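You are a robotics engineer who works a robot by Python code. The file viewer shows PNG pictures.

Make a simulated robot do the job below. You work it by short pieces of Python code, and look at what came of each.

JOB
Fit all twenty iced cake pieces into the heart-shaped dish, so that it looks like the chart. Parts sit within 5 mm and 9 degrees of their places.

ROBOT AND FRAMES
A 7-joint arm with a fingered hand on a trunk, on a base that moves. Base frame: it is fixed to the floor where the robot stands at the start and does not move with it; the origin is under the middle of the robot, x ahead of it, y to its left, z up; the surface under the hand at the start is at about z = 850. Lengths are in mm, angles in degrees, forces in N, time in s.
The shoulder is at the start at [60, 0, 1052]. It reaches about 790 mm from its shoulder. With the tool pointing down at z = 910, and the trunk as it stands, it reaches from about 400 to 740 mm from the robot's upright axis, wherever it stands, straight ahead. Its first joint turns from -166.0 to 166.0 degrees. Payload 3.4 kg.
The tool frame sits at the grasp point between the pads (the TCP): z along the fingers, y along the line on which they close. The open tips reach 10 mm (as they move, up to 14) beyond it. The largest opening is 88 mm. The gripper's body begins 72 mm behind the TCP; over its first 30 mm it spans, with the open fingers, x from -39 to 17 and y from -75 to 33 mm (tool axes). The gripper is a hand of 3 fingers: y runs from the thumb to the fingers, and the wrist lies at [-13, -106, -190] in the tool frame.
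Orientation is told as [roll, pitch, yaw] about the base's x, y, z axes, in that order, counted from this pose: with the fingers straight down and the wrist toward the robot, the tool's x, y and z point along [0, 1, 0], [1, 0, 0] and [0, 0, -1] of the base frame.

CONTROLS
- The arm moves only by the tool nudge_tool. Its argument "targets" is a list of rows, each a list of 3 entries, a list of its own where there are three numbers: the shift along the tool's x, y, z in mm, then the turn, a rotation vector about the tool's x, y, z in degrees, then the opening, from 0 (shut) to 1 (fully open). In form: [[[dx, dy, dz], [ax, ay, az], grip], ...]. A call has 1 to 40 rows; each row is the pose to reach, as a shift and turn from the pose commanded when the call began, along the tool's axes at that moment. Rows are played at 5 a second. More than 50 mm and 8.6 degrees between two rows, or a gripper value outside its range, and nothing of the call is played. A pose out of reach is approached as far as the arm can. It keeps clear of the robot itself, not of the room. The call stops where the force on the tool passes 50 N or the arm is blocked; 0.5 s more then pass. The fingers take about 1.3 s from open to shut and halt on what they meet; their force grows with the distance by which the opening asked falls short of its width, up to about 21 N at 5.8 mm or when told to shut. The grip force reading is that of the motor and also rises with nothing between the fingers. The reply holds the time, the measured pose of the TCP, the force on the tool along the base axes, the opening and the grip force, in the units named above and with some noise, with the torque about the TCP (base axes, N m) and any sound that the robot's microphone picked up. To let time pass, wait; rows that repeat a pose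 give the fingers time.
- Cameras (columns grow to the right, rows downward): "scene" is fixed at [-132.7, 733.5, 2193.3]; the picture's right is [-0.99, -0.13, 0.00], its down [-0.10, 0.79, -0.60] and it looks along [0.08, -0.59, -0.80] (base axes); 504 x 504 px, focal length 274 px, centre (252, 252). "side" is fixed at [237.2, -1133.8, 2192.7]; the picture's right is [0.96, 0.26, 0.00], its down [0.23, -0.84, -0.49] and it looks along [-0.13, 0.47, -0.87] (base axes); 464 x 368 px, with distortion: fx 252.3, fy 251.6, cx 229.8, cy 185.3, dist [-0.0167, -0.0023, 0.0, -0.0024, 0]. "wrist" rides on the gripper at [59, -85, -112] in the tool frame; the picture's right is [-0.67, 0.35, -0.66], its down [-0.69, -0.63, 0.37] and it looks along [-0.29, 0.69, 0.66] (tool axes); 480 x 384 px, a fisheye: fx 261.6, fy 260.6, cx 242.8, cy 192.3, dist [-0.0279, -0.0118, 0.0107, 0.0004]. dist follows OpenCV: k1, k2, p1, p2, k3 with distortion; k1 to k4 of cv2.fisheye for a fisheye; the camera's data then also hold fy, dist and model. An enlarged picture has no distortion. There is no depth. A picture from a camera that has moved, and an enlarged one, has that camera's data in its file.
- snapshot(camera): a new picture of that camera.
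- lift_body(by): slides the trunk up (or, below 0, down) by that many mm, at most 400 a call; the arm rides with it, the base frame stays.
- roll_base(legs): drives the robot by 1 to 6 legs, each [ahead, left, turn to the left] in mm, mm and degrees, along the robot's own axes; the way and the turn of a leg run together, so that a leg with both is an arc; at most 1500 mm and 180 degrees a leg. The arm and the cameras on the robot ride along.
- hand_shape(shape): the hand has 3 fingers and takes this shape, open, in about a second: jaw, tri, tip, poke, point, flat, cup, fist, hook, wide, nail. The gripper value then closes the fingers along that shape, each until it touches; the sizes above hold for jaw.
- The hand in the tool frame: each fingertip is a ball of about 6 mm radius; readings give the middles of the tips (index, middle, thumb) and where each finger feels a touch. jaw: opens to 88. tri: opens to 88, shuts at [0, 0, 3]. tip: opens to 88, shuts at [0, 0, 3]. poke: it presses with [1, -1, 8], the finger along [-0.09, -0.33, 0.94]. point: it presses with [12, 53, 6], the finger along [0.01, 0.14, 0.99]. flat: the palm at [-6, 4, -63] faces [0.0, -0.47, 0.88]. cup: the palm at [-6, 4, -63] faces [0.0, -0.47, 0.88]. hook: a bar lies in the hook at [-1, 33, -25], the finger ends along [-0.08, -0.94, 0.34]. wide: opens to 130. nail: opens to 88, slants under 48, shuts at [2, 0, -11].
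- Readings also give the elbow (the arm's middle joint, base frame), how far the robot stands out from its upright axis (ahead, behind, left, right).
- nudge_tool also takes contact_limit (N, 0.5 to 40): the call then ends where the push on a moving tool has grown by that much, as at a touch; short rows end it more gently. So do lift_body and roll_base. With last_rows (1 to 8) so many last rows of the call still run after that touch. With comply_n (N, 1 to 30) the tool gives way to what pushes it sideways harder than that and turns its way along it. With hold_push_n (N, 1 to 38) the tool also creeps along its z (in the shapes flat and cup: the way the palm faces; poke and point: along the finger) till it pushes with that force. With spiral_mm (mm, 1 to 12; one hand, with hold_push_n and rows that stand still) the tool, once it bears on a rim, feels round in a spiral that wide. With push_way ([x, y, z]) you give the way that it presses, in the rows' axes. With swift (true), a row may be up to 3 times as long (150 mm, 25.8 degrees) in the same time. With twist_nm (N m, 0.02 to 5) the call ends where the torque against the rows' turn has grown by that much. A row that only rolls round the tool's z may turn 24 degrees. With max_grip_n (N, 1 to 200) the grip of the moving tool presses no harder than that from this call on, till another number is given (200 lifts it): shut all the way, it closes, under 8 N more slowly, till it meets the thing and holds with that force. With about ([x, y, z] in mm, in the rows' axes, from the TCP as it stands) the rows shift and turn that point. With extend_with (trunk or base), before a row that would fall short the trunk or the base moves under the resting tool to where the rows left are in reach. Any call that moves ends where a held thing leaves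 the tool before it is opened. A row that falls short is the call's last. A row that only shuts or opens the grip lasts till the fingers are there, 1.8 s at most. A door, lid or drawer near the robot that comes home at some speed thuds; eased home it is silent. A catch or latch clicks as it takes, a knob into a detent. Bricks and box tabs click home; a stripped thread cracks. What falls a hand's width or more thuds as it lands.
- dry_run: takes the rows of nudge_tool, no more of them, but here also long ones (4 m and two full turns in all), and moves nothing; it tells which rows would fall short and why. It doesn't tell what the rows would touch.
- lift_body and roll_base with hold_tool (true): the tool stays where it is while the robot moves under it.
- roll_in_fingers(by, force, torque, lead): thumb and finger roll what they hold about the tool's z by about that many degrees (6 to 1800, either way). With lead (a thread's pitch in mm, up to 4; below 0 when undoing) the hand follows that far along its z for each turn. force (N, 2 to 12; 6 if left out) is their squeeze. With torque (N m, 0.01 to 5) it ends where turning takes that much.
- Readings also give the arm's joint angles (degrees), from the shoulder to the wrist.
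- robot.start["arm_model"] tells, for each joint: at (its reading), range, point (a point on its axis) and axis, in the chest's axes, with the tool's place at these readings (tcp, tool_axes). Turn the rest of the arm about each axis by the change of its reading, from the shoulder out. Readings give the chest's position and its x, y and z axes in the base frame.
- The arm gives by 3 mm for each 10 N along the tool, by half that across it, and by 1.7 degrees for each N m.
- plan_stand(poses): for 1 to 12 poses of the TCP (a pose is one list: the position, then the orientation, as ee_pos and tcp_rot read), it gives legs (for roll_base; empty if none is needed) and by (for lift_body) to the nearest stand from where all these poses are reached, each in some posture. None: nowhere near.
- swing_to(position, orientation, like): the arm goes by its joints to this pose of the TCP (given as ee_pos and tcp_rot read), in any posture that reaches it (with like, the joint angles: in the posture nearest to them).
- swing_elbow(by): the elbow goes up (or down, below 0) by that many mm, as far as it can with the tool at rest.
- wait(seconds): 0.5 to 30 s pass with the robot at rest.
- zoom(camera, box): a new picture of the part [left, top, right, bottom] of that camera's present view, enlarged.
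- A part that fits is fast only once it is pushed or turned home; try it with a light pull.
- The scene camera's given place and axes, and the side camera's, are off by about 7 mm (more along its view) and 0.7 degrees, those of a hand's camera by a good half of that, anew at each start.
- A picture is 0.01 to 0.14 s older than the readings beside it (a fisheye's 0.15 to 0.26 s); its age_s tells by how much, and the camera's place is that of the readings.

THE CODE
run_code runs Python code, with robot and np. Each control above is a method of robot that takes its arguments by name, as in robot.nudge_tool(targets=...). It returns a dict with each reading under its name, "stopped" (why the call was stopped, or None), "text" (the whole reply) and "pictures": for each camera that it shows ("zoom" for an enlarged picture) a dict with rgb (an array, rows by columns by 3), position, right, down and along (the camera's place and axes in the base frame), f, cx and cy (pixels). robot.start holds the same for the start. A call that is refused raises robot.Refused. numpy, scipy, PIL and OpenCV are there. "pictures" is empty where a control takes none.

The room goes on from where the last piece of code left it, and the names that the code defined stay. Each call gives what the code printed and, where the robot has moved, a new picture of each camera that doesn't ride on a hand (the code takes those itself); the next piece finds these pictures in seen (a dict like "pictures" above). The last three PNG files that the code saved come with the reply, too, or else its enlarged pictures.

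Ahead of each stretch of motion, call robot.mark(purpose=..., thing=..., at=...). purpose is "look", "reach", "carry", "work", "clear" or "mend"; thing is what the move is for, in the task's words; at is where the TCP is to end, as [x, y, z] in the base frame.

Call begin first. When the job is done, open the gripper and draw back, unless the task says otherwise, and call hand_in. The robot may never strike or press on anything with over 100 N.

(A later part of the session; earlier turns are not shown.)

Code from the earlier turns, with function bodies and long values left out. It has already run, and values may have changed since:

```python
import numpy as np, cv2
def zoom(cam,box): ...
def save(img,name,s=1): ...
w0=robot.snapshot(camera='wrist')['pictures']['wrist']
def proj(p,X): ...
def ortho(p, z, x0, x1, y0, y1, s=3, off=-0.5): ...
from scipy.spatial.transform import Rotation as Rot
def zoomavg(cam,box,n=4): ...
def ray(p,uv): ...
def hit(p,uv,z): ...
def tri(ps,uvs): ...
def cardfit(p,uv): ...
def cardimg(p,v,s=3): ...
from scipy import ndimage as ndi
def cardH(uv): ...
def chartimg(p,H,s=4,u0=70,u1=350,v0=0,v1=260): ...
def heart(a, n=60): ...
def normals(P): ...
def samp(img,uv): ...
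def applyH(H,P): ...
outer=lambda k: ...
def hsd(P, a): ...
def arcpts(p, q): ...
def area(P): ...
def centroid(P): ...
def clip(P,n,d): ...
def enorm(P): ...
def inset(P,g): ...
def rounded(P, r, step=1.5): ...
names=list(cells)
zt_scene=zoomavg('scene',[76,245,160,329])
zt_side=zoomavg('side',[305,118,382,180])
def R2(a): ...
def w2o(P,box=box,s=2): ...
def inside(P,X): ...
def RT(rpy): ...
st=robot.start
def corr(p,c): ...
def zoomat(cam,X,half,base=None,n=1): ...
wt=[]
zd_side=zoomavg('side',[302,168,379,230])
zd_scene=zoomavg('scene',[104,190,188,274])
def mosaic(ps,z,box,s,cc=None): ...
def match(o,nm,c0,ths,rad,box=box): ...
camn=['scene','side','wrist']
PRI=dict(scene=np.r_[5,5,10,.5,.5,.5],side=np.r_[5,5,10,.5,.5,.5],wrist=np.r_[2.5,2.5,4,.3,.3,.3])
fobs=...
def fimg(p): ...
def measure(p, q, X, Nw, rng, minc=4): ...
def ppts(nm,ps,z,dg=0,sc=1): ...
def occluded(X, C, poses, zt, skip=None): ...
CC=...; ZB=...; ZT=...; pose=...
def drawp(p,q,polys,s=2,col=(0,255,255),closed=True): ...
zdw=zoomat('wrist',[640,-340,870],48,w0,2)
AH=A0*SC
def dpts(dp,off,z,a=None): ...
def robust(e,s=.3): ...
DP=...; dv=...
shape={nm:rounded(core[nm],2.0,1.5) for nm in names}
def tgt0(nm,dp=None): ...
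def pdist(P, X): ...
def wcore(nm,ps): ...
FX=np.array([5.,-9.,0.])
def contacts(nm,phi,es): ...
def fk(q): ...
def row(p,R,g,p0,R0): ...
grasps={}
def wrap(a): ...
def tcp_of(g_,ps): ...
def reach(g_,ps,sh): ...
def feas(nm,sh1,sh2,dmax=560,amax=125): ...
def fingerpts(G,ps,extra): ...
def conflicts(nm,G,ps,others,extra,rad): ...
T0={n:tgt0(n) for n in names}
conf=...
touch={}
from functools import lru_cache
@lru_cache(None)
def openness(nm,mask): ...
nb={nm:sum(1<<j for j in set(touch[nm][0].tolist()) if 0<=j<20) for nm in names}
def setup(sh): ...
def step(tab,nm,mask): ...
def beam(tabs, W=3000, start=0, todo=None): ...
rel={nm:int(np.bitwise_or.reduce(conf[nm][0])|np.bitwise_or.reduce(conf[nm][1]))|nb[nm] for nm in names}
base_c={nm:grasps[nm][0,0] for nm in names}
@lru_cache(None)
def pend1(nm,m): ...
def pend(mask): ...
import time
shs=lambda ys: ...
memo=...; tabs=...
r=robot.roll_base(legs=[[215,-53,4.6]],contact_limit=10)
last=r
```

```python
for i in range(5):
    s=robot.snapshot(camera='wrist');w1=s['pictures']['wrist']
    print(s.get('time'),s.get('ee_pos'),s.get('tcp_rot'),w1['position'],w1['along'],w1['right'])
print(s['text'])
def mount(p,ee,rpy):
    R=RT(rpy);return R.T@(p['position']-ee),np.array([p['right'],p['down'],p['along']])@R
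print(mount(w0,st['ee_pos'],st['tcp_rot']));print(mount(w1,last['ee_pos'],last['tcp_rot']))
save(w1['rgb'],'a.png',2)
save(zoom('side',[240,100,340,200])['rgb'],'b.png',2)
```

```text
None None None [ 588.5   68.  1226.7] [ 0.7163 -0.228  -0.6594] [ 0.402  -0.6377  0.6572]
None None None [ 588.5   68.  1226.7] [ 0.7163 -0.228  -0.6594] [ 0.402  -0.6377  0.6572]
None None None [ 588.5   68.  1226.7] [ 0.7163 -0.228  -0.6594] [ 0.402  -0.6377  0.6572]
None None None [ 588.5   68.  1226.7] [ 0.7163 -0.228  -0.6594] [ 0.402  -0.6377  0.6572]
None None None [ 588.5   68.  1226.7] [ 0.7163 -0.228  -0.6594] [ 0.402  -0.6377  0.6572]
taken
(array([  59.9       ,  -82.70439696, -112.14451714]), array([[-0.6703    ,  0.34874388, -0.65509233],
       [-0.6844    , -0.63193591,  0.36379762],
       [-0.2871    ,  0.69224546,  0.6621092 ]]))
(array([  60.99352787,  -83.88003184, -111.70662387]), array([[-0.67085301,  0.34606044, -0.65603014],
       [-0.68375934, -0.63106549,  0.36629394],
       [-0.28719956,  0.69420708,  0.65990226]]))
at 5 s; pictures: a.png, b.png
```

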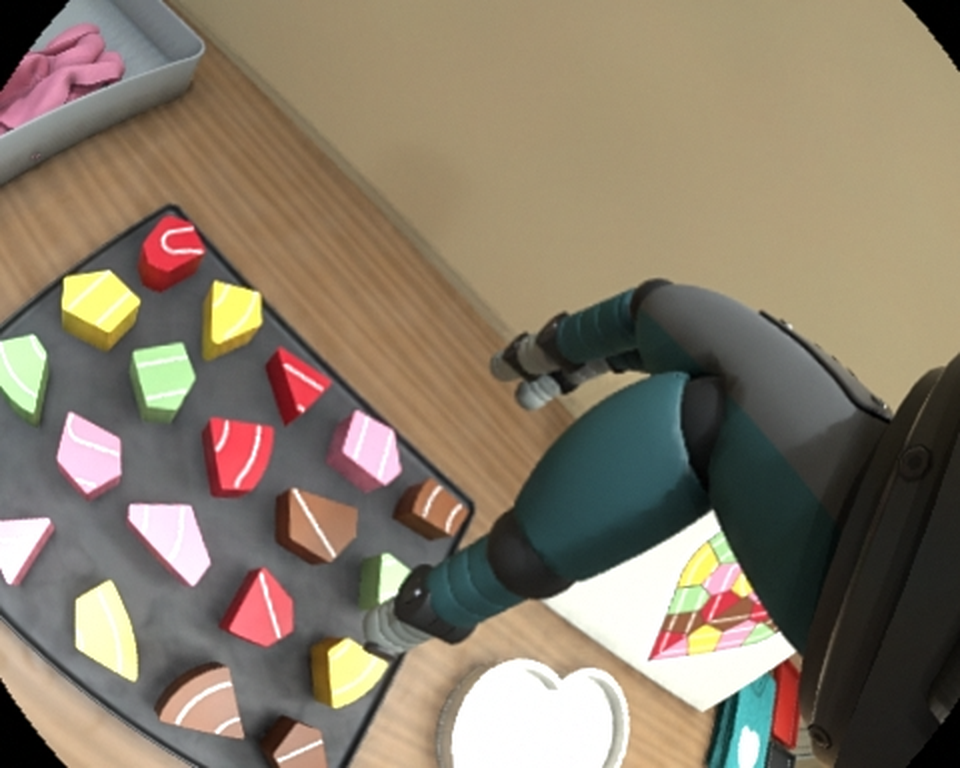

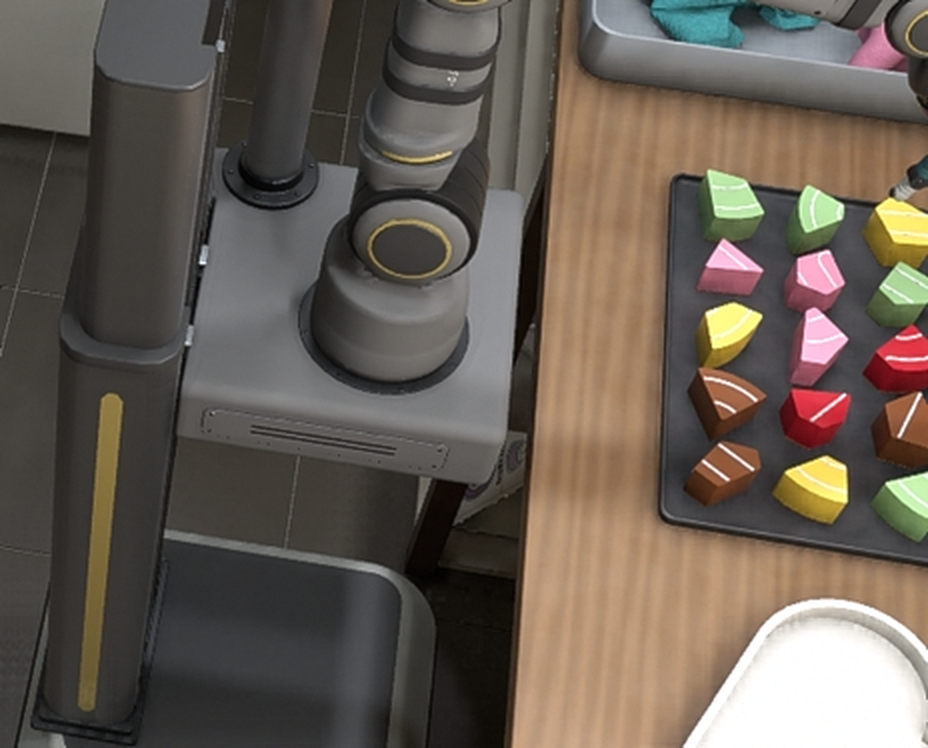

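```python
import colorsys
HUE=dict(red=(355,16,.45),pink=(322,30,.08),yellow=(54,14,.25),green=(105,35,.12),brown=(20,12,.28))
def colof(nm): return next(c for c in HUE if nm.startswith(c))
def iscol(rgb,c):
    hsv=cv2.cvtColor((rgb.reshape(-1,1,3)/255).astype(np.float32),cv2.COLOR_RGB2HSV)[:,0];h,w,s=HUE[c]
    ok=(np.abs(wrap(hsv[:,0]-h))<w)&(hsv[:,1]>s)&(hsv[:,2]>.12)
    if c=='pink': ok&=hsv[:,1]<.62
    return ok
HS=ZT-ZB   # height of the visible side
def P6(ps,z): return np.r_[ps[:3],z,0,0]
def Rp(v): return Rot.from_rotvec(np.radians([v[4],v[5],0])).as_matrix()@Rot.from_euler('z',v[2],degrees=True).as_matrix()
def pmodel(nm,v,kind,dg=0,sc=1,hs=None):
    E,N_=shape[nm];R=Rp(v);hs=HS if hs is None else hs
    X=np.c_[E*sc-dg*N_,np.full(len(E),-hs*kind)]@R.T+[v[0],v[1],v[3]]
    return X,np.c_[N_,np.zeros(len(E))]@R.T,np.c_[-N_[:,1],N_[:,0],np.zeros(len(E))]@R.T
def dmodel(d,kind):
    # d: x,y,theta,inner,outer,zrim,zfloor
    X,N_=dpts(d[:3],d[[3,4,3][kind]],d[[5,5,6][kind]],AH);z=np.zeros((len(X),1));return X,np.c_[N_,z],np.c_[-N_[:,1],N_[:,0],z]
def edge(p,q,X,Nw,Tw,rng,col=None,first=True):
    dep=(X-q['position'])@q['along'];h,w=p['rgb'].shape[:2]
    uv=proj(q,X);ok=(dep>20)&(uv[:,0]>4)&(uv[:,0]<w-4)&(uv[:,1]>4)&(uv[:,1]<h-4)
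    if ok.sum()<3: return None
    idx=np.where(ok)[0];X,Nw,Tw,uv,dep=X[ok],Nw[ok],Tw[ok],uv[ok],dep[ok]
    t=proj(q,X+Tw*.3)-uv;t/=np.linalg.norm(t,axis=1,keepdims=True);n=np.c_[t[:,1],-t[:,0]]
    sg=((proj(q,X+Nw*.3)-uv)*n).sum(1)/.3;n*=np.sign(sg)[:,None];k=np.abs(sg)
    R_=np.maximum(rng*np.maximum(k,.6*q['f']/dep),1.8)+1.5
    M=49;ts=np.linspace(-1,1,M)[None]*R_[:,None];dt=ts[:,1]-ts[:,0];img=fimg(p);pp=uv[:,None]+ts[...,None]*n[:,None]
    prof=sum(samp(img,pp+o*t[:,None]) for o in (-1,0,1))/3
    g_=ndi.gaussian_filter1d(np.linalg.norm(np.gradient(prof,axis=1),axis=-1)/dt[:,None],1.5,axis=1)
    if first:
        pk=(g_[:,1:-1]>=g_[:,:-2])&(g_[:,1:-1]>g_[:,2:])&(g_[:,1:-1]>np.maximum(3.5,.3*g_.max(1,keepdims=True)))
        i=np.argmax(pk,1)+1;ok=pk.any(1)
    else:
        i=np.argmax(g_,1);ok=g_.max(1)>4
    ok&=(i>2)&(i<M-3);i=np.clip(i,1,M-2);a=np.arange(len(i))
    den=g_[a,i-1]-2*g_[a,i]+g_[a,i+1];d=ts[a,i]+dt*np.clip(.5*(g_[a,i-1]-g_[a,i+1])/np.minimum(den,-1e-6),-.5,.5)
    ok&=(pp[...,0].min(1)>1)&(pp[...,0].max(1)<w-1)&(pp[...,1].min(1)>1)&(pp[...,1].max(1)<h-1)
    u=uv+d[:,None]*n;cin=samp(img,u-2.5*n);cout=samp(img,u+2.5*n)
    if col in HUE:
        ok&=iscol(cin,col)&iscol(prof[:,0],col)
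        if first: ok&=~((cout.min(1)>cin.min(1)+12)&(cout.min(1)>205)&(np.ptp(cout,axis=1)<45))|(samp(img,u+np.maximum(3.5*k,4)[:,None]*n).min(1)>205)
    elif col=='dish':
        hi=np.where((cin.min(1)>cout.min(1))[:,None],cin,cout);ok&=(hi.min(1)>140)&(np.ptp(hi,axis=1)<40)
    elif col=='dishin':
        ok&=(np.maximum(cin.min(1),cout.min(1))>140)&(np.ptp(cin,axis=1)<45)&(np.ptp(cout,axis=1)<45)&(np.minimum(cin.min(1),cout.min(1))>70)
    if ok.sum()<3: return None
    u,t=u[ok],t[ok];r1=np.c_[(u-[q['cx'],q['cy']])/q['f'],np.ones(len(u))];m=np.cross(r1,np.c_[t,np.zeros(len(u))]);m/=np.linalg.norm(m,axis=1,keepdims=True)
    return idx[ok],m,np.hypot(.08,.3*dep[ok]/q['f']),u
def blocked(X,C,W,skip=None):
    # do rays from X to the camera pass through pieces (W: name -> 6 values) ?
    occ=np.zeros(len(X),bool);D=C-X
    for nm,v in W.items():
        if nm==skip: continue
        t0=np.clip((v[3]-HS-3-X[:,2])/D[:,2],0,1);t1=np.clip((v[3]-X[:,2])/D[:,2],0,1);act=(t1-t0)*D[:,2]>1.0
        if not act.any(): continue
        Y=X[:,None,:2]+D[:,None,:2]*(t0[:,None]+(t1-t0)[:,None]*np.linspace(0.05,1,7))[...,None]
        near=act&(np.linalg.norm(Y-v[:2],axis=-1).min(1)<50)
        if near.any(): occ[near]|=inside(wcore(nm,v),Y[near]).min(1)<3.5
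    return occ
def rimblocked(X,C,d):
    D=C-X;t=(d[5]-X[:,2])/D[:,2];Y=(X+D*t[:,None])[:,:2]
    a=hsd((X[:,:2]-d[:2])@R2(d[2]),AH);b=hsd((Y-d[:2])@R2(d[2]),AH);return (t>0.001)&(a<3)&(b>-0.5)
def skew_solve(par,pri,blocks,iters=4):
    # par: name->vector; pri: name->(mean,sigma) (sigma 0 = fixed); blocks: (pic,fun,parnames,idx,m,sig)
    free=[k for k in par if k in pri];off={};n=0
    for k in free: off[k]=n;n+=len(par[k])
    for it in range(iters):
        A=np.zeros((n,n));b=np.zeros(n);res=[];cache={}
        for k in free:
            mu,sg=pri[k];w=1/np.maximum(np.broadcast_to(sg,len(par[k])),1e-5)**2;s=slice(off[k],off[k]+len(w));A[s,s]+=np.diag(w);b[s]+=w*(mu-par[k])
        for p,key,fun,pn,idx,m,sig in blocks:
            if key not in cache:
                X0=fun(par)[0];dX={}
                for k in pn:
                    if k in off:
                        dd=[]
                        for j in range(len(par[k])):
                            if np.broadcast_to(pri[k][1],len(par[k]))[j]==0: dd.append(0*X0);continue
                            pp=dict(par);pp[k]=par[k].copy();pp[k][j]+=1e-3;dd.append((fun(pp)[0]-X0)/1e-3)
                        dX[k]=np.array(dd)
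                cache[key]=(X0,dX)
            X0,dX=cache[key];ck=(id(p),)
            if ck not in cache: cache[ck]=camof(p,par)
            q=cache[ck];R=np.array([q['right'],q['down'],q['along']]);Xc=(X0[idx]-q['position'])@R.T;e=(Xc*m).sum(1)
            Jc=np.c_[-m,np.cross(Xc,m)*np.pi/180];mw=m@R;Js=[];ii=[]
            for k in (p['cam'],p.get('view')):
                if k in off: Js.append(Jc);ii+=range(off[k],off[k]+6)
            for k,d in dX.items(): Js.append((d[:,idx]*mw).sum(-1).T);ii+=range(off[k],off[k]+len(d))
            res.append(e)
            if not Js: continue
            J=np.hstack(Js);cs=[6,3,2,2][min(it+max(0,4-iters),3)];w=0.15/sig**2/(1+(e/(cs*sig))**2)**(1 if it<2 else 2)
            ii=np.array(ii);A[np.ix_(ii,ii)]+=J.T@(J*w[:,None]);b[ii]-=J.T@(w*e)
        dx=np.linalg.solve(A,b)
        for k in free: par[k]=par[k]+dx[off[k]:off[k]+len(par[k])]
    Cv=np.linalg.inv(A);return res,{k:np.sqrt(np.diag(Cv)[off[k]:off[k]+len(par[k])]) for k in free}
def camof(p,par):
    return corr(p,par[p['cam']]+(par[p['view']] if p.get('view') in par else 0))
def pv(par,nm,where):
    v=par[nm]
    return v if where=='free' else np.r_[v[:3],par['z'][0 if where=='tray' else 1],0,0]
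def collect(ps,par,where,rng,use=None,dish=True,rngs={}):
    W={nm:pv(par,nm,w) for nm,w in where.items()};blocks=[]
    for p in ps:
        q=camof(p,par);C=q['position'];h,w_=p['rgb'].shape[:2]
        for nm in (use if use is not None else where):
            c=np.r_[W[nm][:2],W[nm][3]-15];dep=(c-C)@q['along']
            if dep<20 or (np.abs(proj(q,c)-[w_/2,h/2])>np.array([w_,h])/2+60*q['f']/dep).any(): continue
            for kind in (0,1):
                fun=lambda P,nm=nm,kind=kind,wh=where[nm]: pmodel(nm,pv(P,nm,wh),kind,P['g'][0],P['g'][1],P['g'][2])
                X,N_,T_=fun(par);ok=~blocked(X,C,W,nm)
                if kind:
                    d=C-X;ok&=((d*N_).sum(1)/np.linalg.norm(d,axis=1)>.2)&~rimblocked(X,C,par['dish'])
                if ok.sum()<3: continue
                i0=np.where(ok)[0];e=edge(p,q,X[ok],N_[ok],T_[ok],rngs.get(nm,rng),colof(nm),first=kind==0)
                if e: blocks.append((p,(nm,kind),fun,(nm,'z','g'),i0[e[0]],e[1],e[2]*(1+.5*kind)))
        if dish:
            for kind in range(3):
                fun=lambda P,kind=kind: dmodel(P['dish'],kind)
                X,N_,T_=fun(par);d=C-X;ok=~blocked(X,C,W)
                if kind!=1: ok&=(d*N_).sum(1)/np.linalg.norm(d,axis=1)<-.15
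                if ok.sum()<3: continue
                i0=np.where(ok)[0];e=edge(p,q,X[ok],N_[ok],T_[ok],rngs.get('dish',rng),'dish' if kind==1 else 'dishin',first=False)
                if e: blocks.append((p,('dish',kind),fun,('dish',),i0[e[0]],e[1],e[2]*(1 if kind<2 else 2)))
    return blocks
par=dict(CC);par.update({n:pose[n].copy() for n in names});par['z']=np.array([ZT,dv[3]+HS+2]);par['g']=np.array([0,1,HS]);par['dish']=np.r_[DP,dv[:4]]
where={n:'tray' for n in names}
for p in wt+[zdw]: p['view']='v0'
wt1=[]
for x,y in [(610,110),(620,0),(620,-80),(750,190),(780,90),(790,-40),(700,100),(700,0),(720,-250),(720,-350)]:
    z=zoomat('wrist',[x,y,875],48,w1,1);z['view']='v1';wt1.append(z)
par['v0']=np.zeros(6);par['v1']=np.zeros(6)
calpics=[zt_scene,zt_side,zd_side,zd_scene,zdw]+wt+wt1
VS=np.r_[[.1]*3,[.015]*3]
def calib(calpics,rngs=(4,2,1.2,1)):
    pri={c:(np.zeros(6),PRI[c]) for c in camn}
    for p in calpics:
        if 'view' in p: pri[p['view']]=(np.zeros(6),VS)
    for rng in rngs:
        for n in names: pri[n]=(par[n].copy(),5)
        pri['z']=(par['z'].copy(),5);pri['g']=(par['g'].copy(),[.5,.02,2]);pri['dish']=(par['dish'].copy(),5)
        B=collect(calpics,par,where,rng);res,sd=skew_solve(par,pri,B)
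    print({k:par[k].round(2) for k in camn+['z','g','dish']+[k for k in pri if k[0]=='v']});print({k:sd[k].round(2) for k in camn+['z','dish']})
    for c in sorted(set(b[0].get('view',b[0]['cam']) for b in B)):
        e=np.concatenate([r for r,b in zip(res,B) if b[0].get('view',b[0]['cam'])==c]);print(c,len(e),np.median(np.abs(e)).round(3),np.percentile(np.abs(e),90).round(3))
    return B,res
t0=time.time();B,res=calib(calpics);print(time.time()-t0)
print({n:(par[n]-pose[n]).round(1) for n in names})
```

```text
{'scene': array([ 3.03,  2.58, -0.24,  0.27, -0.17, -0.39]), 'side': array([ 0.4 , -2.39,  1.16, -0.07, -0.13,  0.35]), 'wrist': array([-2.32, -3.4 , -1.63,  0.1 , -0.27,  0.19]), 'z': array([889.66, 892.81]), 'g': array([-0.08,  1.  , 31.5 ]), 'dish': array([ 581.  , -378.76,  -66.72,    1.56,    8.87,  876.  ,  857.98]), 'v0': array([ 0.22, -0.18, -0.02, -0.07, -0.01,  0.05]), 'v1': array([-0.22,  0.18,  0.02,  0.07,  0.01, -0.05])}
{'scene': array([1.25, 1.6 , 1.91, 0.03, 0.04, 0.04]), 'side': array([1.77, 1.67, 2.24, 0.03, 0.04, 0.04]), 'wrist': array([1.42, 1.1 , 1.52, 0.04, 0.02, 0.03]), 'z': array([1.92, 5.  ]), 'dish': array([1.16, 1.09, 0.06, 0.1 , 0.09, 1.93, 1.93])}
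scene 4116 0.153 0.407
side 3365 0.169 0.481
v0 7100 0.121 0.308
v1 4564 0.122 0.344
17.164286613464355
{'brownTL': array([0.7, 4.4, 0.2]), 'redT': array([0.8, 4.8, 0. ]), 'greenL': array([ 0.3,  4.9, -0.1]), 'yellowC': array([0.8, 5. , 0.1]), 'pinkCL': array([0.5, 4.8, 0. ]), 'yellowL': array([0.4, 4.7, 0.1]), 'greenLL': array([0.7, 4.9, 0. ]), 'redC': array([0.7, 4.5, 0.1]), 'brownLL': array([0.6, 4.2, 0.1]), 'redTip': array([1. , 4.9, 0.1]), 'pinkTip': array([0.2, 4.9, 0.1]), 'yellowLR': array([ 0.5,  5.1, -0. ]), 'brownC': array([0.9, 4.7, 0.2]), 'pinkR': array([1.1, 4.7, 0.1]), 'greenR': array([1. , 4.4, 0.1]), 'brownR': array([1.3, 4.7, 0.1]), 'yellowTR': array([0.8, 4.3, 0.2]), 'greenT': array([0.3, 5.1, 0.2]), 'pinkT': array([0.7, 4.8, 0.1]), 'redU': array([ 0.6,  5.1, -0.1])}
at 5 s; pictures: 099_zoom.png, 100_zoom.png, 101_zoom.png
```

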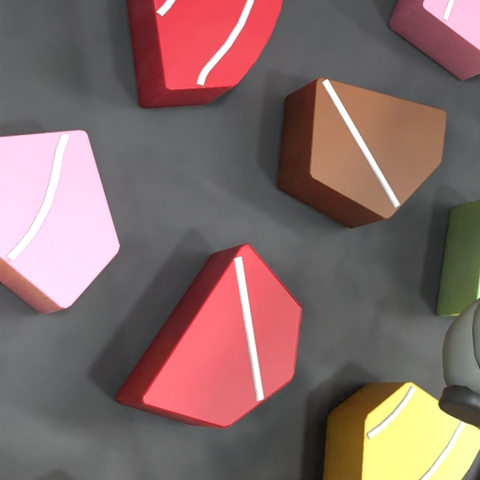

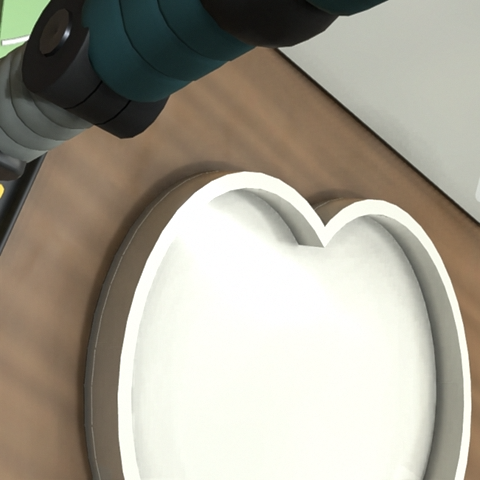

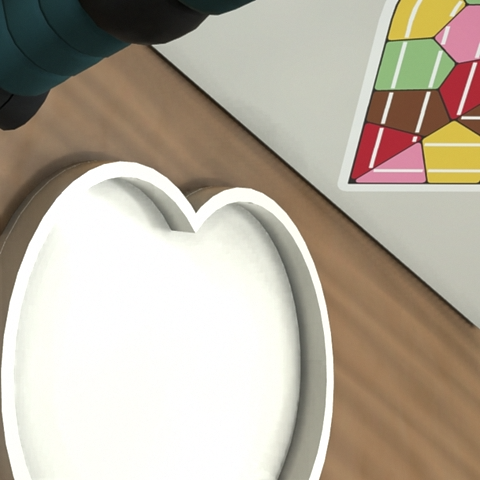

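```python
MP=np.array([59.,-85,-112])
MR=np.mean([mount(w0,st['ee_pos'],st['tcp_rot'])[1],mount(w1,last['ee_pos'],last['tcp_rot'])[1]],0);U,_,Vt=np.linalg.svd(MR);MR=U@Vt
print(MR)
def toolof(p):
    R=np.array([p['right'],p['down'],p['along']]).T@MR;U,_,Vt=np.linalg.svd(R);R=U@Vt;return p['position']-R@MP,R
print(toolof(w0)[0],st['ee_pos'],toolof(w1)[0],last['ee_pos'])
tp,tR=toolof(w1);tipsW=tp+np.array(last['fingertips'])@tR.T
def ball(q,c,r=6):
    d=c-q['position'];d/=np.linalg.norm(d);a=np.cross(d,[0,0,1.]);a/=np.linalg.norm(a);b=np.cross(d,a);t=np.linspace(0,2*np.pi,40)[:,None];return c+r*(a*np.cos(t)+b*np.sin(t))
ims=[]
for X in (tipsW[:2].mean(0),tipsW[2]):
    z=zoomat('wrist',X,40,w1,1)
    im=cv2.resize(z['rgb'],None,fx=2,fy=2,interpolation=cv2.INTER_CUBIC)
    for c,col in ((np.zeros(6),(255,0,0)),(CC['wrist'],(0,255,0)),(par['wrist'],(0,0,255))):
        q=corr(z,c)
        for t in tipsW: cv2.polylines(im,[np.int32(proj(q,ball(q,t))*2)],True,col,1,cv2.LINE_AA)
    ims.append(im)
save(np.hstack(ims),'a.png')
```

```text
[[-0.67051656  0.34737263 -0.65554542]
 [-0.68406894 -0.63148661  0.36506758]
 [-0.28715367  0.69322212  0.66104906]]
[ 465.62417277   22.00039127 1115.01814336] [463.5, 21.1, 1115.0] [ 678.41621925   16.29576623 1114.93352146] [677.3, 14.2, 1115.1]
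at 5 s; pictures: a.png
```

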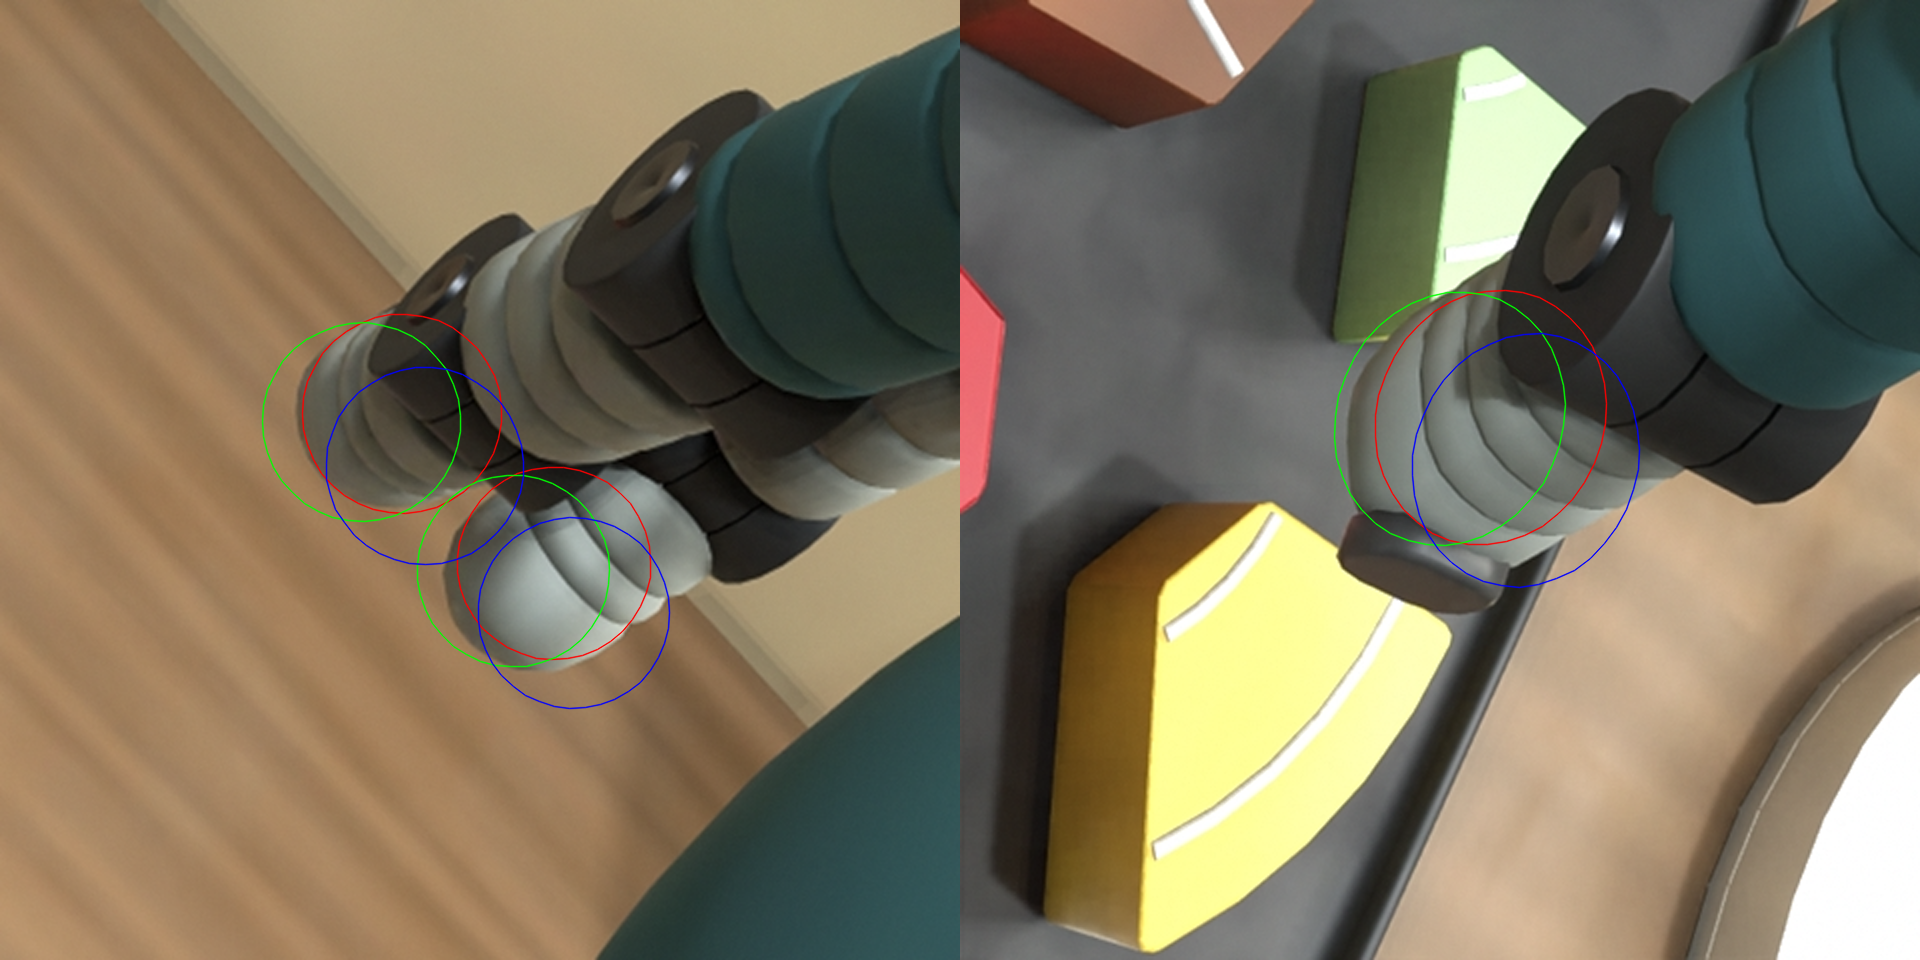

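```python
def ptblock(p,X,uv,sig):
    p={k:v for k,v in p.items() if k!='view'};r1=np.r_[(np.array(uv)-[p['cx'],p['cy']])/p['f'],1];m=np.cross(r1,[[1,0,0],[0,1,0]]);m/=np.linalg.norm(m,axis=1,keepdims=True)
    return (p,('pt',id(p)),lambda P,X=X:(X[None],),(),np.array([0,0]),m,np.full(2,sig*.39))
za=zoomat('wrist',tipsW[:2].mean(0),40,w1,1);zb=zoomat('wrist',tipsW[2],40,w1,1)
extra=[ptblock(za,tipsW[0],[388/2,417/2],.5),ptblock(za,tipsW[1],[537/2,578/2],.5),ptblock(zb,tipsW[2],[503/2,425/2],.6)]
t0_,R0_=toolof(w0);tips0=t0_+np.array(st['fingertips'])@R0_.T
for (p,c,X,uv),j in zip(fobs,(2,0,1,2,1)):
    p['cam']=c;extra.append(ptblock(p,tips0[j],uv,2))
VS=np.r_[[.4]*3,[.06]*3]
par.update({k:v.copy() for k,v in CC.items()});par.update({n:pose[n].copy() for n in names});par['z']=np.array([ZT,dv[3]+HS+2]);par['g']=np.array([0,1,HS]);par['dish']=np.r_[DP,dv[:4]];par['v0']*=0;par['v1']*=0
def calib(calpics,rngs=(4,2,1.2,1)):
    pri={c:(np.zeros(6),PRI[c]) for c in camn}
    for p in calpics:
        if 'view' in p: pri[p['view']]=(np.zeros(6),VS)
    for rng in rngs:
        for n in names: pri[n]=(par[n].copy(),5)
        pri['z']=(par['z'].copy(),5);pri['g']=(par['g'].copy(),[.5,.02,2]);pri['dish']=(par['dish'].copy(),5)
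        B=collect(calpics,par,where,rng)+extra;res,sd=skew_solve(par,pri,B)
    print({k:par[k].round(3 if k=='g' else 2).tolist() for k in camn+['z','g','dish']+[k for k in pri if k[0]=='v']});print({k:sd[k].round(2).tolist() for k in camn+['z','dish']})
    for c in sorted(set(b[0].get('view',b[0]['cam']) for b in B)):
        e=np.concatenate([r for r,b in zip(res,B) if b[0].get('view',b[0]['cam'])==c]);print(c,len(e),np.median(np.abs(e)).round(3),np.percentile(np.abs(e),90).round(3))
    print([r.round(1).tolist() for r in res[-len(extra):]])
    return B,res
np.set_printoptions(suppress=True,linewidth=170)
B,res=calib(calpics)
print(np.mean([(par[n]-pose[n]) for n in names],0))
# edge bias per piece (are the outlines right?)
for nm in names:
    e=np.concatenate([r for r,b in zip(res,B) if b[1]==(nm,0) and b[0]['cam']=='wrist']);print(nm,len(e),np.percentile(np.abs(e),[50,90]).round(2),end='; ')
```

```text
{'scene': [-2.44, -0.25, 11.95, 0.28, -0.2, -0.42], 'side': [4.2, -3.06, 11.57, -0.08, -0.15, 0.32], 'wrist': [0.26, -1.25, 0.06, 0.14, -0.25, 0.17], 'z': [892.22, 892.81], 'g': [-0.084, 0.989, 31.249], 'dish': [579.57, -378.92, -66.81, 0.72, 7.93, 878.57, 860.69], 'v0': [0.64, -0.68, 0.66, -0.1, -0.02, 0.05], 'v1': [-0.59, 0.58, -0.65, 0.1, 0.0, -0.05]}
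{'scene': [1.72, 1.23, 2.0, 0.03, 0.06, 0.08], 'side': [2.14, 1.53, 1.93, 0.03, 0.06, 0.09], 'wrist': [0.4, 0.48, 0.94, 0.08, 0.06, 0.08], 'z': [0.82, 5.0], 'dish': [1.0, 0.69, 0.11, 0.13, 0.13, 0.83, 0.85]}
scene 4121 0.148 0.399
side 3370 0.157 0.475
v0 7099 0.119 0.306
v1 4555 0.111 0.328
wrist 6 0.277 0.518
[[0.5, 0.2], [-0.2, 0.1], [0.3, -0.5], [-1.4, 0.7], [-0.7, 0.5], [-0.1, 1.2], [-0.3, -1.3], [0.7, -1.2]]
[-0.30433189  1.11919651  0.03613141]
brownTL 379 [0.18 0.32]; redT 823 [0.12 0.26]; greenL 124 [0.06 0.23]; yellowC 550 [0.11 0.2 ]; pinkCL 532 [0.12 0.22]; yellowL 205 [0.1  0.31]; greenLL 661 [0.11 0.23]; redC 689 [0.1  0.28]; brownLL 243 [0.08 0.22]; redTip 373 [0.14 0.42]; pinkTip 197 [0.15 0.34]; yellowLR 449 [0.08 0.42]; brownC 606 [0.18 0.49]; pinkR 499 [0.11 0.26]; greenR 305 [0.13 0.32]; brownR 163 [0.14 0.45]; yellowTR 294 [0.14 0.34]; greenT 275 [0.08 0.22]; pinkT 514 [0.1  0.21]; redU 293 [0.12 0.27];
at 5 s; pictures: 104_zoom.png, 105_zoom.png
```

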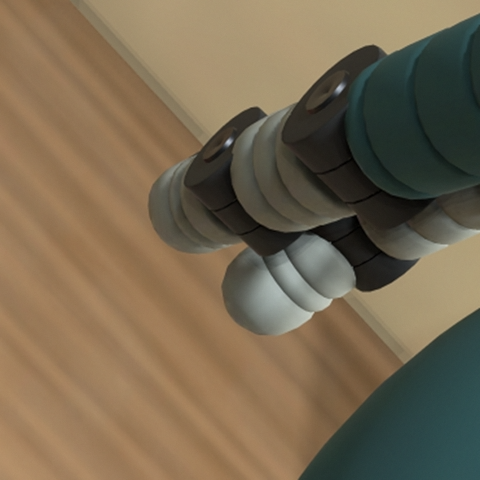

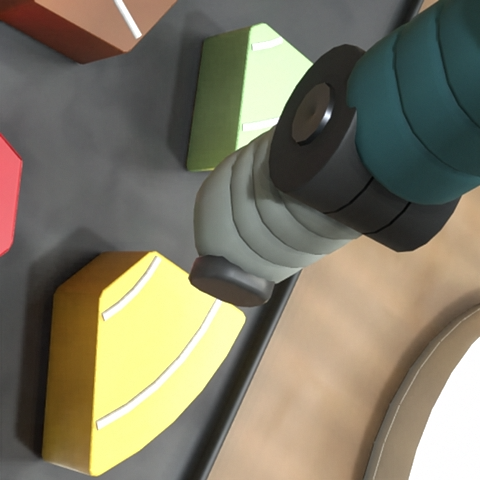

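```python
def yawof(R): return np.degrees(np.arctan2(R[1,1],R[0,1]))
def rpyof(R): return Rot.from_matrix(R@RT([0,0,0]).T).as_euler('xyz',degrees=True)
class St: pass
Z=St();Z.p,Z.R=toolof(w1);Z.R=RT([0,0,4.75]);Z.g=1.0;Z.log=[];Z.nv=2
def chaikin(P,n=4,cut=35):
    # rounds the corners of a polyline
    P=[np.array(p,float) for p in P];out=[P[0]]
    for a,b,c in zip(P,P[1:],P[2:]):
        d1=min(cut,np.linalg.norm(a-b)*(.5 if a is not P[0] else .6));d2=min(cut*2,np.linalg.norm(c-b)*(.5 if c is not P[-1] else .6))
        s=b+(a-b)/np.linalg.norm(a-b)*d1;e=b+(c-b)/np.linalg.norm(c-b)*d2
        for t in np.linspace(0,1,12): out.append((1-t)**2*s+2*t*(1-t)*b+t*t*e)
    out.append(P[-1]);return np.array(out)
def plan(pts,R1,g1,dyaw=None,turn=(0,1),gr=(0,1),v=44,w=8.2,v0=12,v1=10,acc=14):
    # poses along a rounded path from the commanded pose; turn, gr: arc lengths (mm from start, mm before end) left free of turning / finger motion
    P=chaikin([Z.p]+list(pts));s=np.r_[0,np.cumsum(np.linalg.norm(np.diff(P,axis=0),axis=1))];L=s[-1]
    ss=np.linspace(0,L,600);X=np.stack([np.interp(ss,s,P[:,k]) for k in range(3)],1)
    y0=yawof(Z.R);dy=wrap(yawof(R1)-y0) if dyaw is None else dyaw
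    def ramp(a): 
        u=np.clip((ss-a[0])/max(L-a[0]-a[1],1e-6),0,1);return .6*u+.4*u*u*(3-2*u)
    u=ramp(turn);ug=ramp(gr)
    vel=np.minimum(v,np.minimum(np.sqrt(v0**2+2*acc*ss),np.sqrt(v1**2+2*acc*(L-ss))))
    dt=np.maximum(np.diff(ss)/vel[1:],np.diff(u)*abs(dy)/w);T=np.r_[0,np.cumsum(dt)];n=max(1,int(np.ceil(T[-1])))
    Rz=lambda a:Rot.from_euler('z',a,degrees=True).as_matrix()
    rest=Rot.from_matrix(R1@(Rz(dy)@Z.R).T).as_rotvec();out=[]
    for t in np.arange(1,n+1)*T[-1]/n:
        ui=np.interp(t,T,u)
        out.append((np.array([np.interp(t,T,X[:,k]) for k in range(3)]),Rot.from_rotvec(rest*ui).as_matrix()@Rz(dy*ui)@Z.R,Z.g+(g1-Z.g)*np.interp(t,T,ug)))
    return out
def rows_of(ps): return [row(p,R,g,Z.p,Z.R) for p,R,g in ps]
def show(r): print({k:r.get(k) for k in ('time','stopped','ee_pos','tcp_rot','wrist_force','opening','finger_force','fingertips','joint angles')},[l for l in r['text'].split('\n') if l.split(':')[0] not in ('time','ee_pos','tcp_rot','wrist_force','torque','opening','finger_force','shape','fingertips','joint angles','elbow','robot x, y, heading','stands out','chest position','chest axes')])
def play(ps,quiet=False,**kw):
    global last
    r=robot.nudge_tool(targets=rows_of(ps),**kw);last=r
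    Z.p,Z.R,Z.g=ps[-1]
    if r['stopped']: Z.p=np.array(r['ee_pos'],float);Z.R=RT(r['tcp_rot'])
    Z.log.append((Z.p.copy(),Z.R.copy(),{k:v for k,v in r.items() if k!='pictures'}))
    if not quiet: show(r)
    return r
def dry(ps):
    d=robot.dry_run(targets=rows_of(ps));t=d['text'].split('\n')[0]
    return t
def findg(nm,phi,e):
    G=grasps[nm];return G[(G[:,1]==phi)&(G[:,2]==e)][0]
nm='yellowTR';G=findg(nm,48,0);t,x,y,psi=tcp_of(G,par[nm]);hov=np.r_[t[0],par['z'][0]+30]
ps=plan([hov+[0,0,70],hov],RT([0,0,psi[0]]),(G[4]+12)/88,turn=(0,15),gr=(0,30))
print(len(ps),hov,psi,dry(ps))
robot.mark(purpose='reach',thing='yellow cake piece (upper right lobe)',at=hov.round().tolist())
r=play(ps)
w=robot.snapshot(camera='wrist')['pictures']['wrist'];tp,tR=toolof(w);print(tp,rpyof(tR));save(w['rgb'],'a.png',2)
```

```text
15 [660.83774256 -89.3679887  922.22215   ] [-108.89104692] every row is in reach
{'time': 9.1, 'stopped': None, 'ee_pos': [661.1, -91.8, 922.1], 'tcp_rot': [0.0, 0.0, -108.9], 'wrist_force': [0.2, -0.1, -0.2], 'opening': 54.0, 'finger_force': 0.0, 'fingertips': [[5.5, 31.9, 2.9], [-9.1, 33.3, 2.5], [-0.3, -33.2, 3.1]], 'joint angles': [10.8, 25.9, 15.8, 101.9, -39.9, 77.2, 135.8]} ["joints allow a turn about the tool's z of: [100.0, -80.0]", 'trunk travel left (down, up): [-525.0, 65.0]']
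[660.83089306 -91.59880583 922.76010498] [  -0.01886979    0.10753371 -108.75986299]
at 9 s; pictures: scene, side, a.png
```

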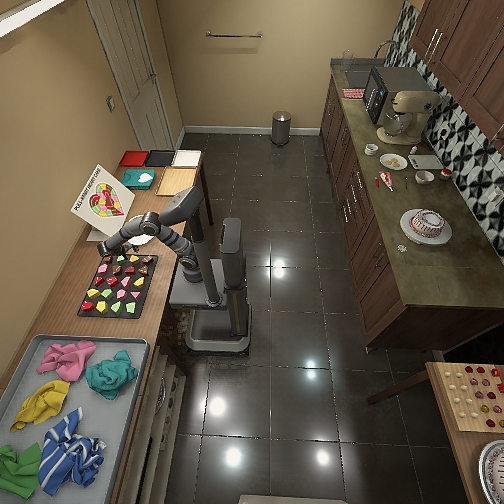

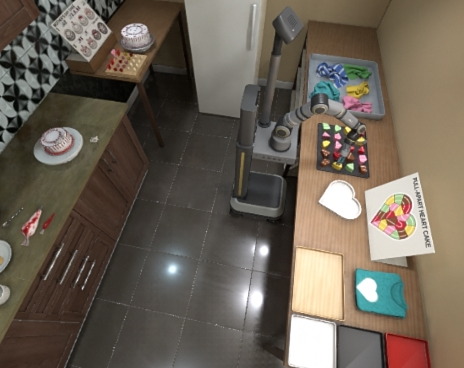

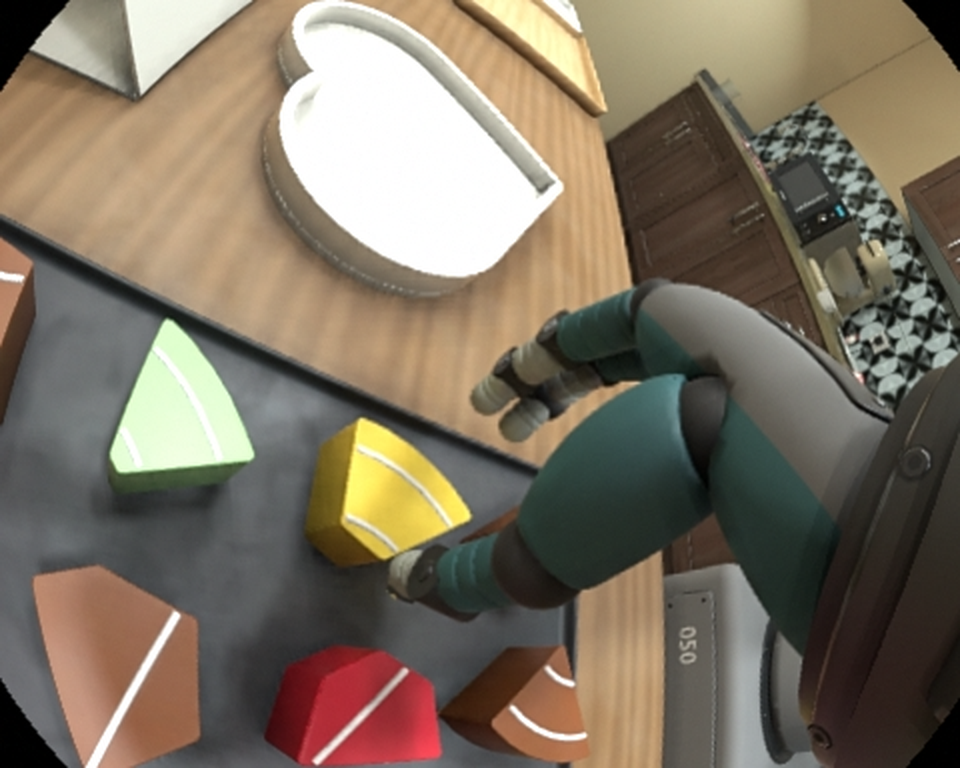

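```python
def tiles(w,boxes,view):
    out=[]
    for b in boxes:
        z=zoom('wrist',list(b));z['cam']='wrist';z['view']=view;out.append(z)
    par[view]=np.zeros(6);return out
wt2=tiles(w,[(125,0,225,100),(185,55,285,155),(40,150,140,250),(140,195,245,300),(10,275,115,380),(120,284,220,384),(205,284,305,384)],'v2')
calpics=calpics+wt2
B,res=calib(calpics,(3,2,1.2,1))
print(par[nm],tcp_of(G,par[nm]))
```

```text
{'scene': [-2.95, -1.4, 14.33, 0.3, -0.2, -0.43], 'side': [3.89, 0.13, 11.73, -0.08, -0.17, 0.31], 'wrist': [0.78, 0.49, 2.91, 0.09, -0.28, 0.13], 'z': [889.74, 892.81], 'g': [-0.07, 0.99, 31.285], 'dish': [580.91, -381.27, -66.82, 0.8, 7.99, 875.98, 858.07], 'v0': [0.53, -0.74, 0.81, -0.06, 0.01, 0.07], 'v1': [-0.65, 0.7, -0.56, 0.14, 0.02, -0.04], 'v2': [0.27, 0.01, -0.2, -0.09, -0.06, -0.02]}
{'scene': [1.66, 1.21, 1.83, 0.02, 0.06, 0.08], 'side': [1.87, 1.29, 1.82, 0.03, 0.05, 0.08], 'wrist': [0.59, 0.48, 0.72, 0.07, 0.05, 0.07], 'z': [0.92, 5.0], 'dish': [0.63, 0.4, 0.1, 0.11, 0.11, 0.93, 0.93]}
scene 4122 0.147 0.397
side 3370 0.161 0.478
v0 7101 0.121 0.31
v1 4558 0.114 0.333
v2 1245 0.09 0.409
wrist 6 0.613 1.3
[[-1.0, 0.7], [-1.6, 0.4], [0.3, 0.5], [-0.8, 0.9], [-0.1, 0.8], [0.4, 1.6], [-3.6, -1.0], [-2.7, -1.0]]
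[661.2858483  -94.32757743 203.13157316] (array([[662.19341871, -91.67200694]]), array([[ 0.94626371, -0.32339602]]), array([[-0.32339602, -0.94626371]]), array([-108.86842684]))
at 9 s; pictures: 114_zoom.png, 115_zoom.png, 116_zoom.png
```

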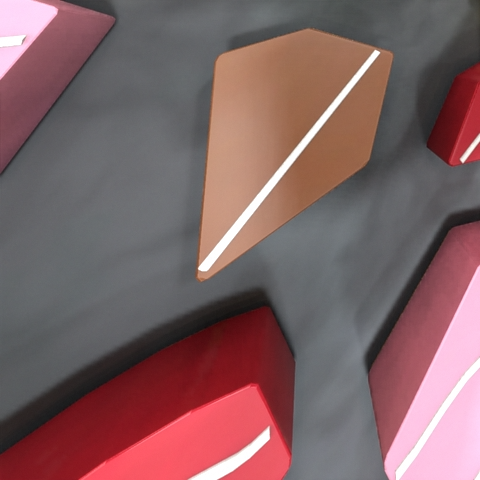

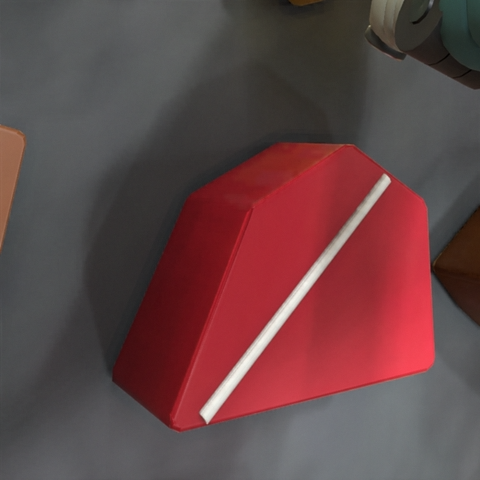

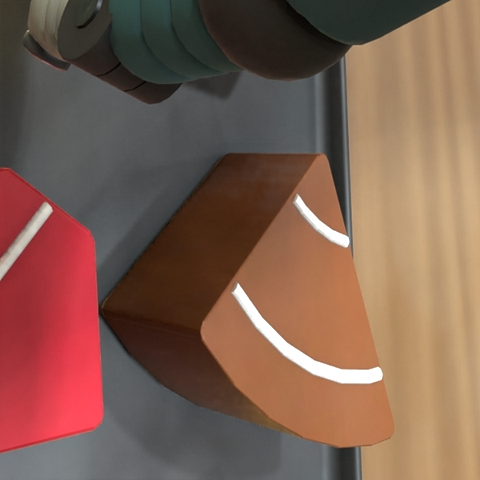

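```python
def truetool(w,view): return toolof(corr(w,par[view]))
tp,tR=truetool(w,'v2');print(tp,rpyof(tR))
Z.p=tp.copy()
t,x,y,psi=tcp_of(G,par[nm]);gp=np.r_[t[0],par['z'][0]+0.5-6+3]
robot.mark(purpose='reach',thing='yellow cake piece (upper right lobe)',at=gp.round().tolist())
ps=plan([gp],RT([0,0,psi[0]]),Z.g,v=16,v0=10,v1=6)
r=play(ps,contact_limit=5)
if not r['stopped']:
    r=play([(Z.p,Z.R,0.0)],max_grip_n=6);print(r['text'])
w=robot.snapshot(camera='wrist')['pictures']['wrist'];tp,tR=toolof(w);print(tp,rpyof(tR));save(w['rgb'],'a.png',2)
save(zoom('wrist',[170,170,290,290])['rgb'],'b.png',2)
save(zoomat('side',gp,30)['rgb'],'c.png',2)
```

```text
[660.69094466 -91.7360737  923.20786173] [  -0.01349629    0.00450121 -108.73629975]
{'time': 10.9, 'stopped': None, 'ee_pos': [661.3, -90.7, 886.2], 'tcp_rot': [-0.1, 0.0, -108.9], 'wrist_force': [-0.6, 0.1, 0.2], 'opening': 54.0, 'finger_force': 0.1, 'fingertips': [[5.5, 31.9, 2.9], [-9.1, 33.3, 2.5], [-0.3, -33.2, 3.1]], 'joint angles': [9.7, 30.6, 14.6, 102.6, -41.6, 73.2, 139.3]} ["joints allow a turn about the tool's z of: [100.0, -360.0]", 'trunk travel left (down, up): [-525.0, 65.0]']
{'time': 12.6, 'stopped': None, 'ee_pos': [661.3, -90.7, 886.2], 'tcp_rot': [-0.1, 0.0, -108.9], 'wrist_force': [0.2, -0.6, 0.1], 'opening': 37.2, 'finger_force': 5.9, 'fingertips': [[5.4, 23.3, 2.7], [-8.5, 23.9, 2.5], [-0.3, -25.8, 2.7]], 'joint angles': [9.7, 30.6, 14.6, 102.6, -41.6, 73.2, 139.3]} ['mean force: [0.09, -0.09, -0.19]', 'touch: [[4.4, 19.7, 2.0], [-9.0, 18.8, 3.1], [0.1, -21.9, 1.0]]', "joints allow a turn about the tool's z of: [100.0, -360.0]", 'trunk travel left (down, up): [-525.0, 65.0]']
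time: 12.6
ee_pos: [661.3, -90.7, 886.2]
tcp_rot: [-0.1, 0.0, -108.9]
wrist_force: [0.2, -0.6, 0.1]
mean force: [0.09, -0.09, -0.19]
torque: [-0.01, -0.02, 0.03]
opening: 37.2
finger_force: 5.9
shape: jaw
fingertips: [[5.4, 23.3, 2.7], [-8.5, 23.9, 2.5], [-0.3, -25.8, 2.7]]
touch: [[4.4, 19.7, 2.0], [-9.0, 18.8, 3.1], [0.1, -21.9, 1.0]]
joint angles: [9.7, 30.6, 14.6, 102.6, -41.6, 73.2, 139.3]
elbow: [438.5, -42.9, 1259.4]
joints allow a turn about the tool's z of: [100.0, -360.0]
trunk travel left (down, up): [-525.0, 65.0]
robot x, y, heading: [214.0, -46.3, 4.8]
stands out: [555.0, 279.0, 264.0, 268.0]
chest position: [215.2, -42.6, 1051.7]
chest axes: [[0.9967, 0.0812, 0.0001], [-0.0812, 0.9967, -0.0005], [-0.0002, 0.0005, 1.0]]
[662.93300977 -91.69327997 886.38142326] [   0.01343984    0.1382287  -108.73839017]
at 13 s; pictures: scene, side, a.png, b.png, c.png
```

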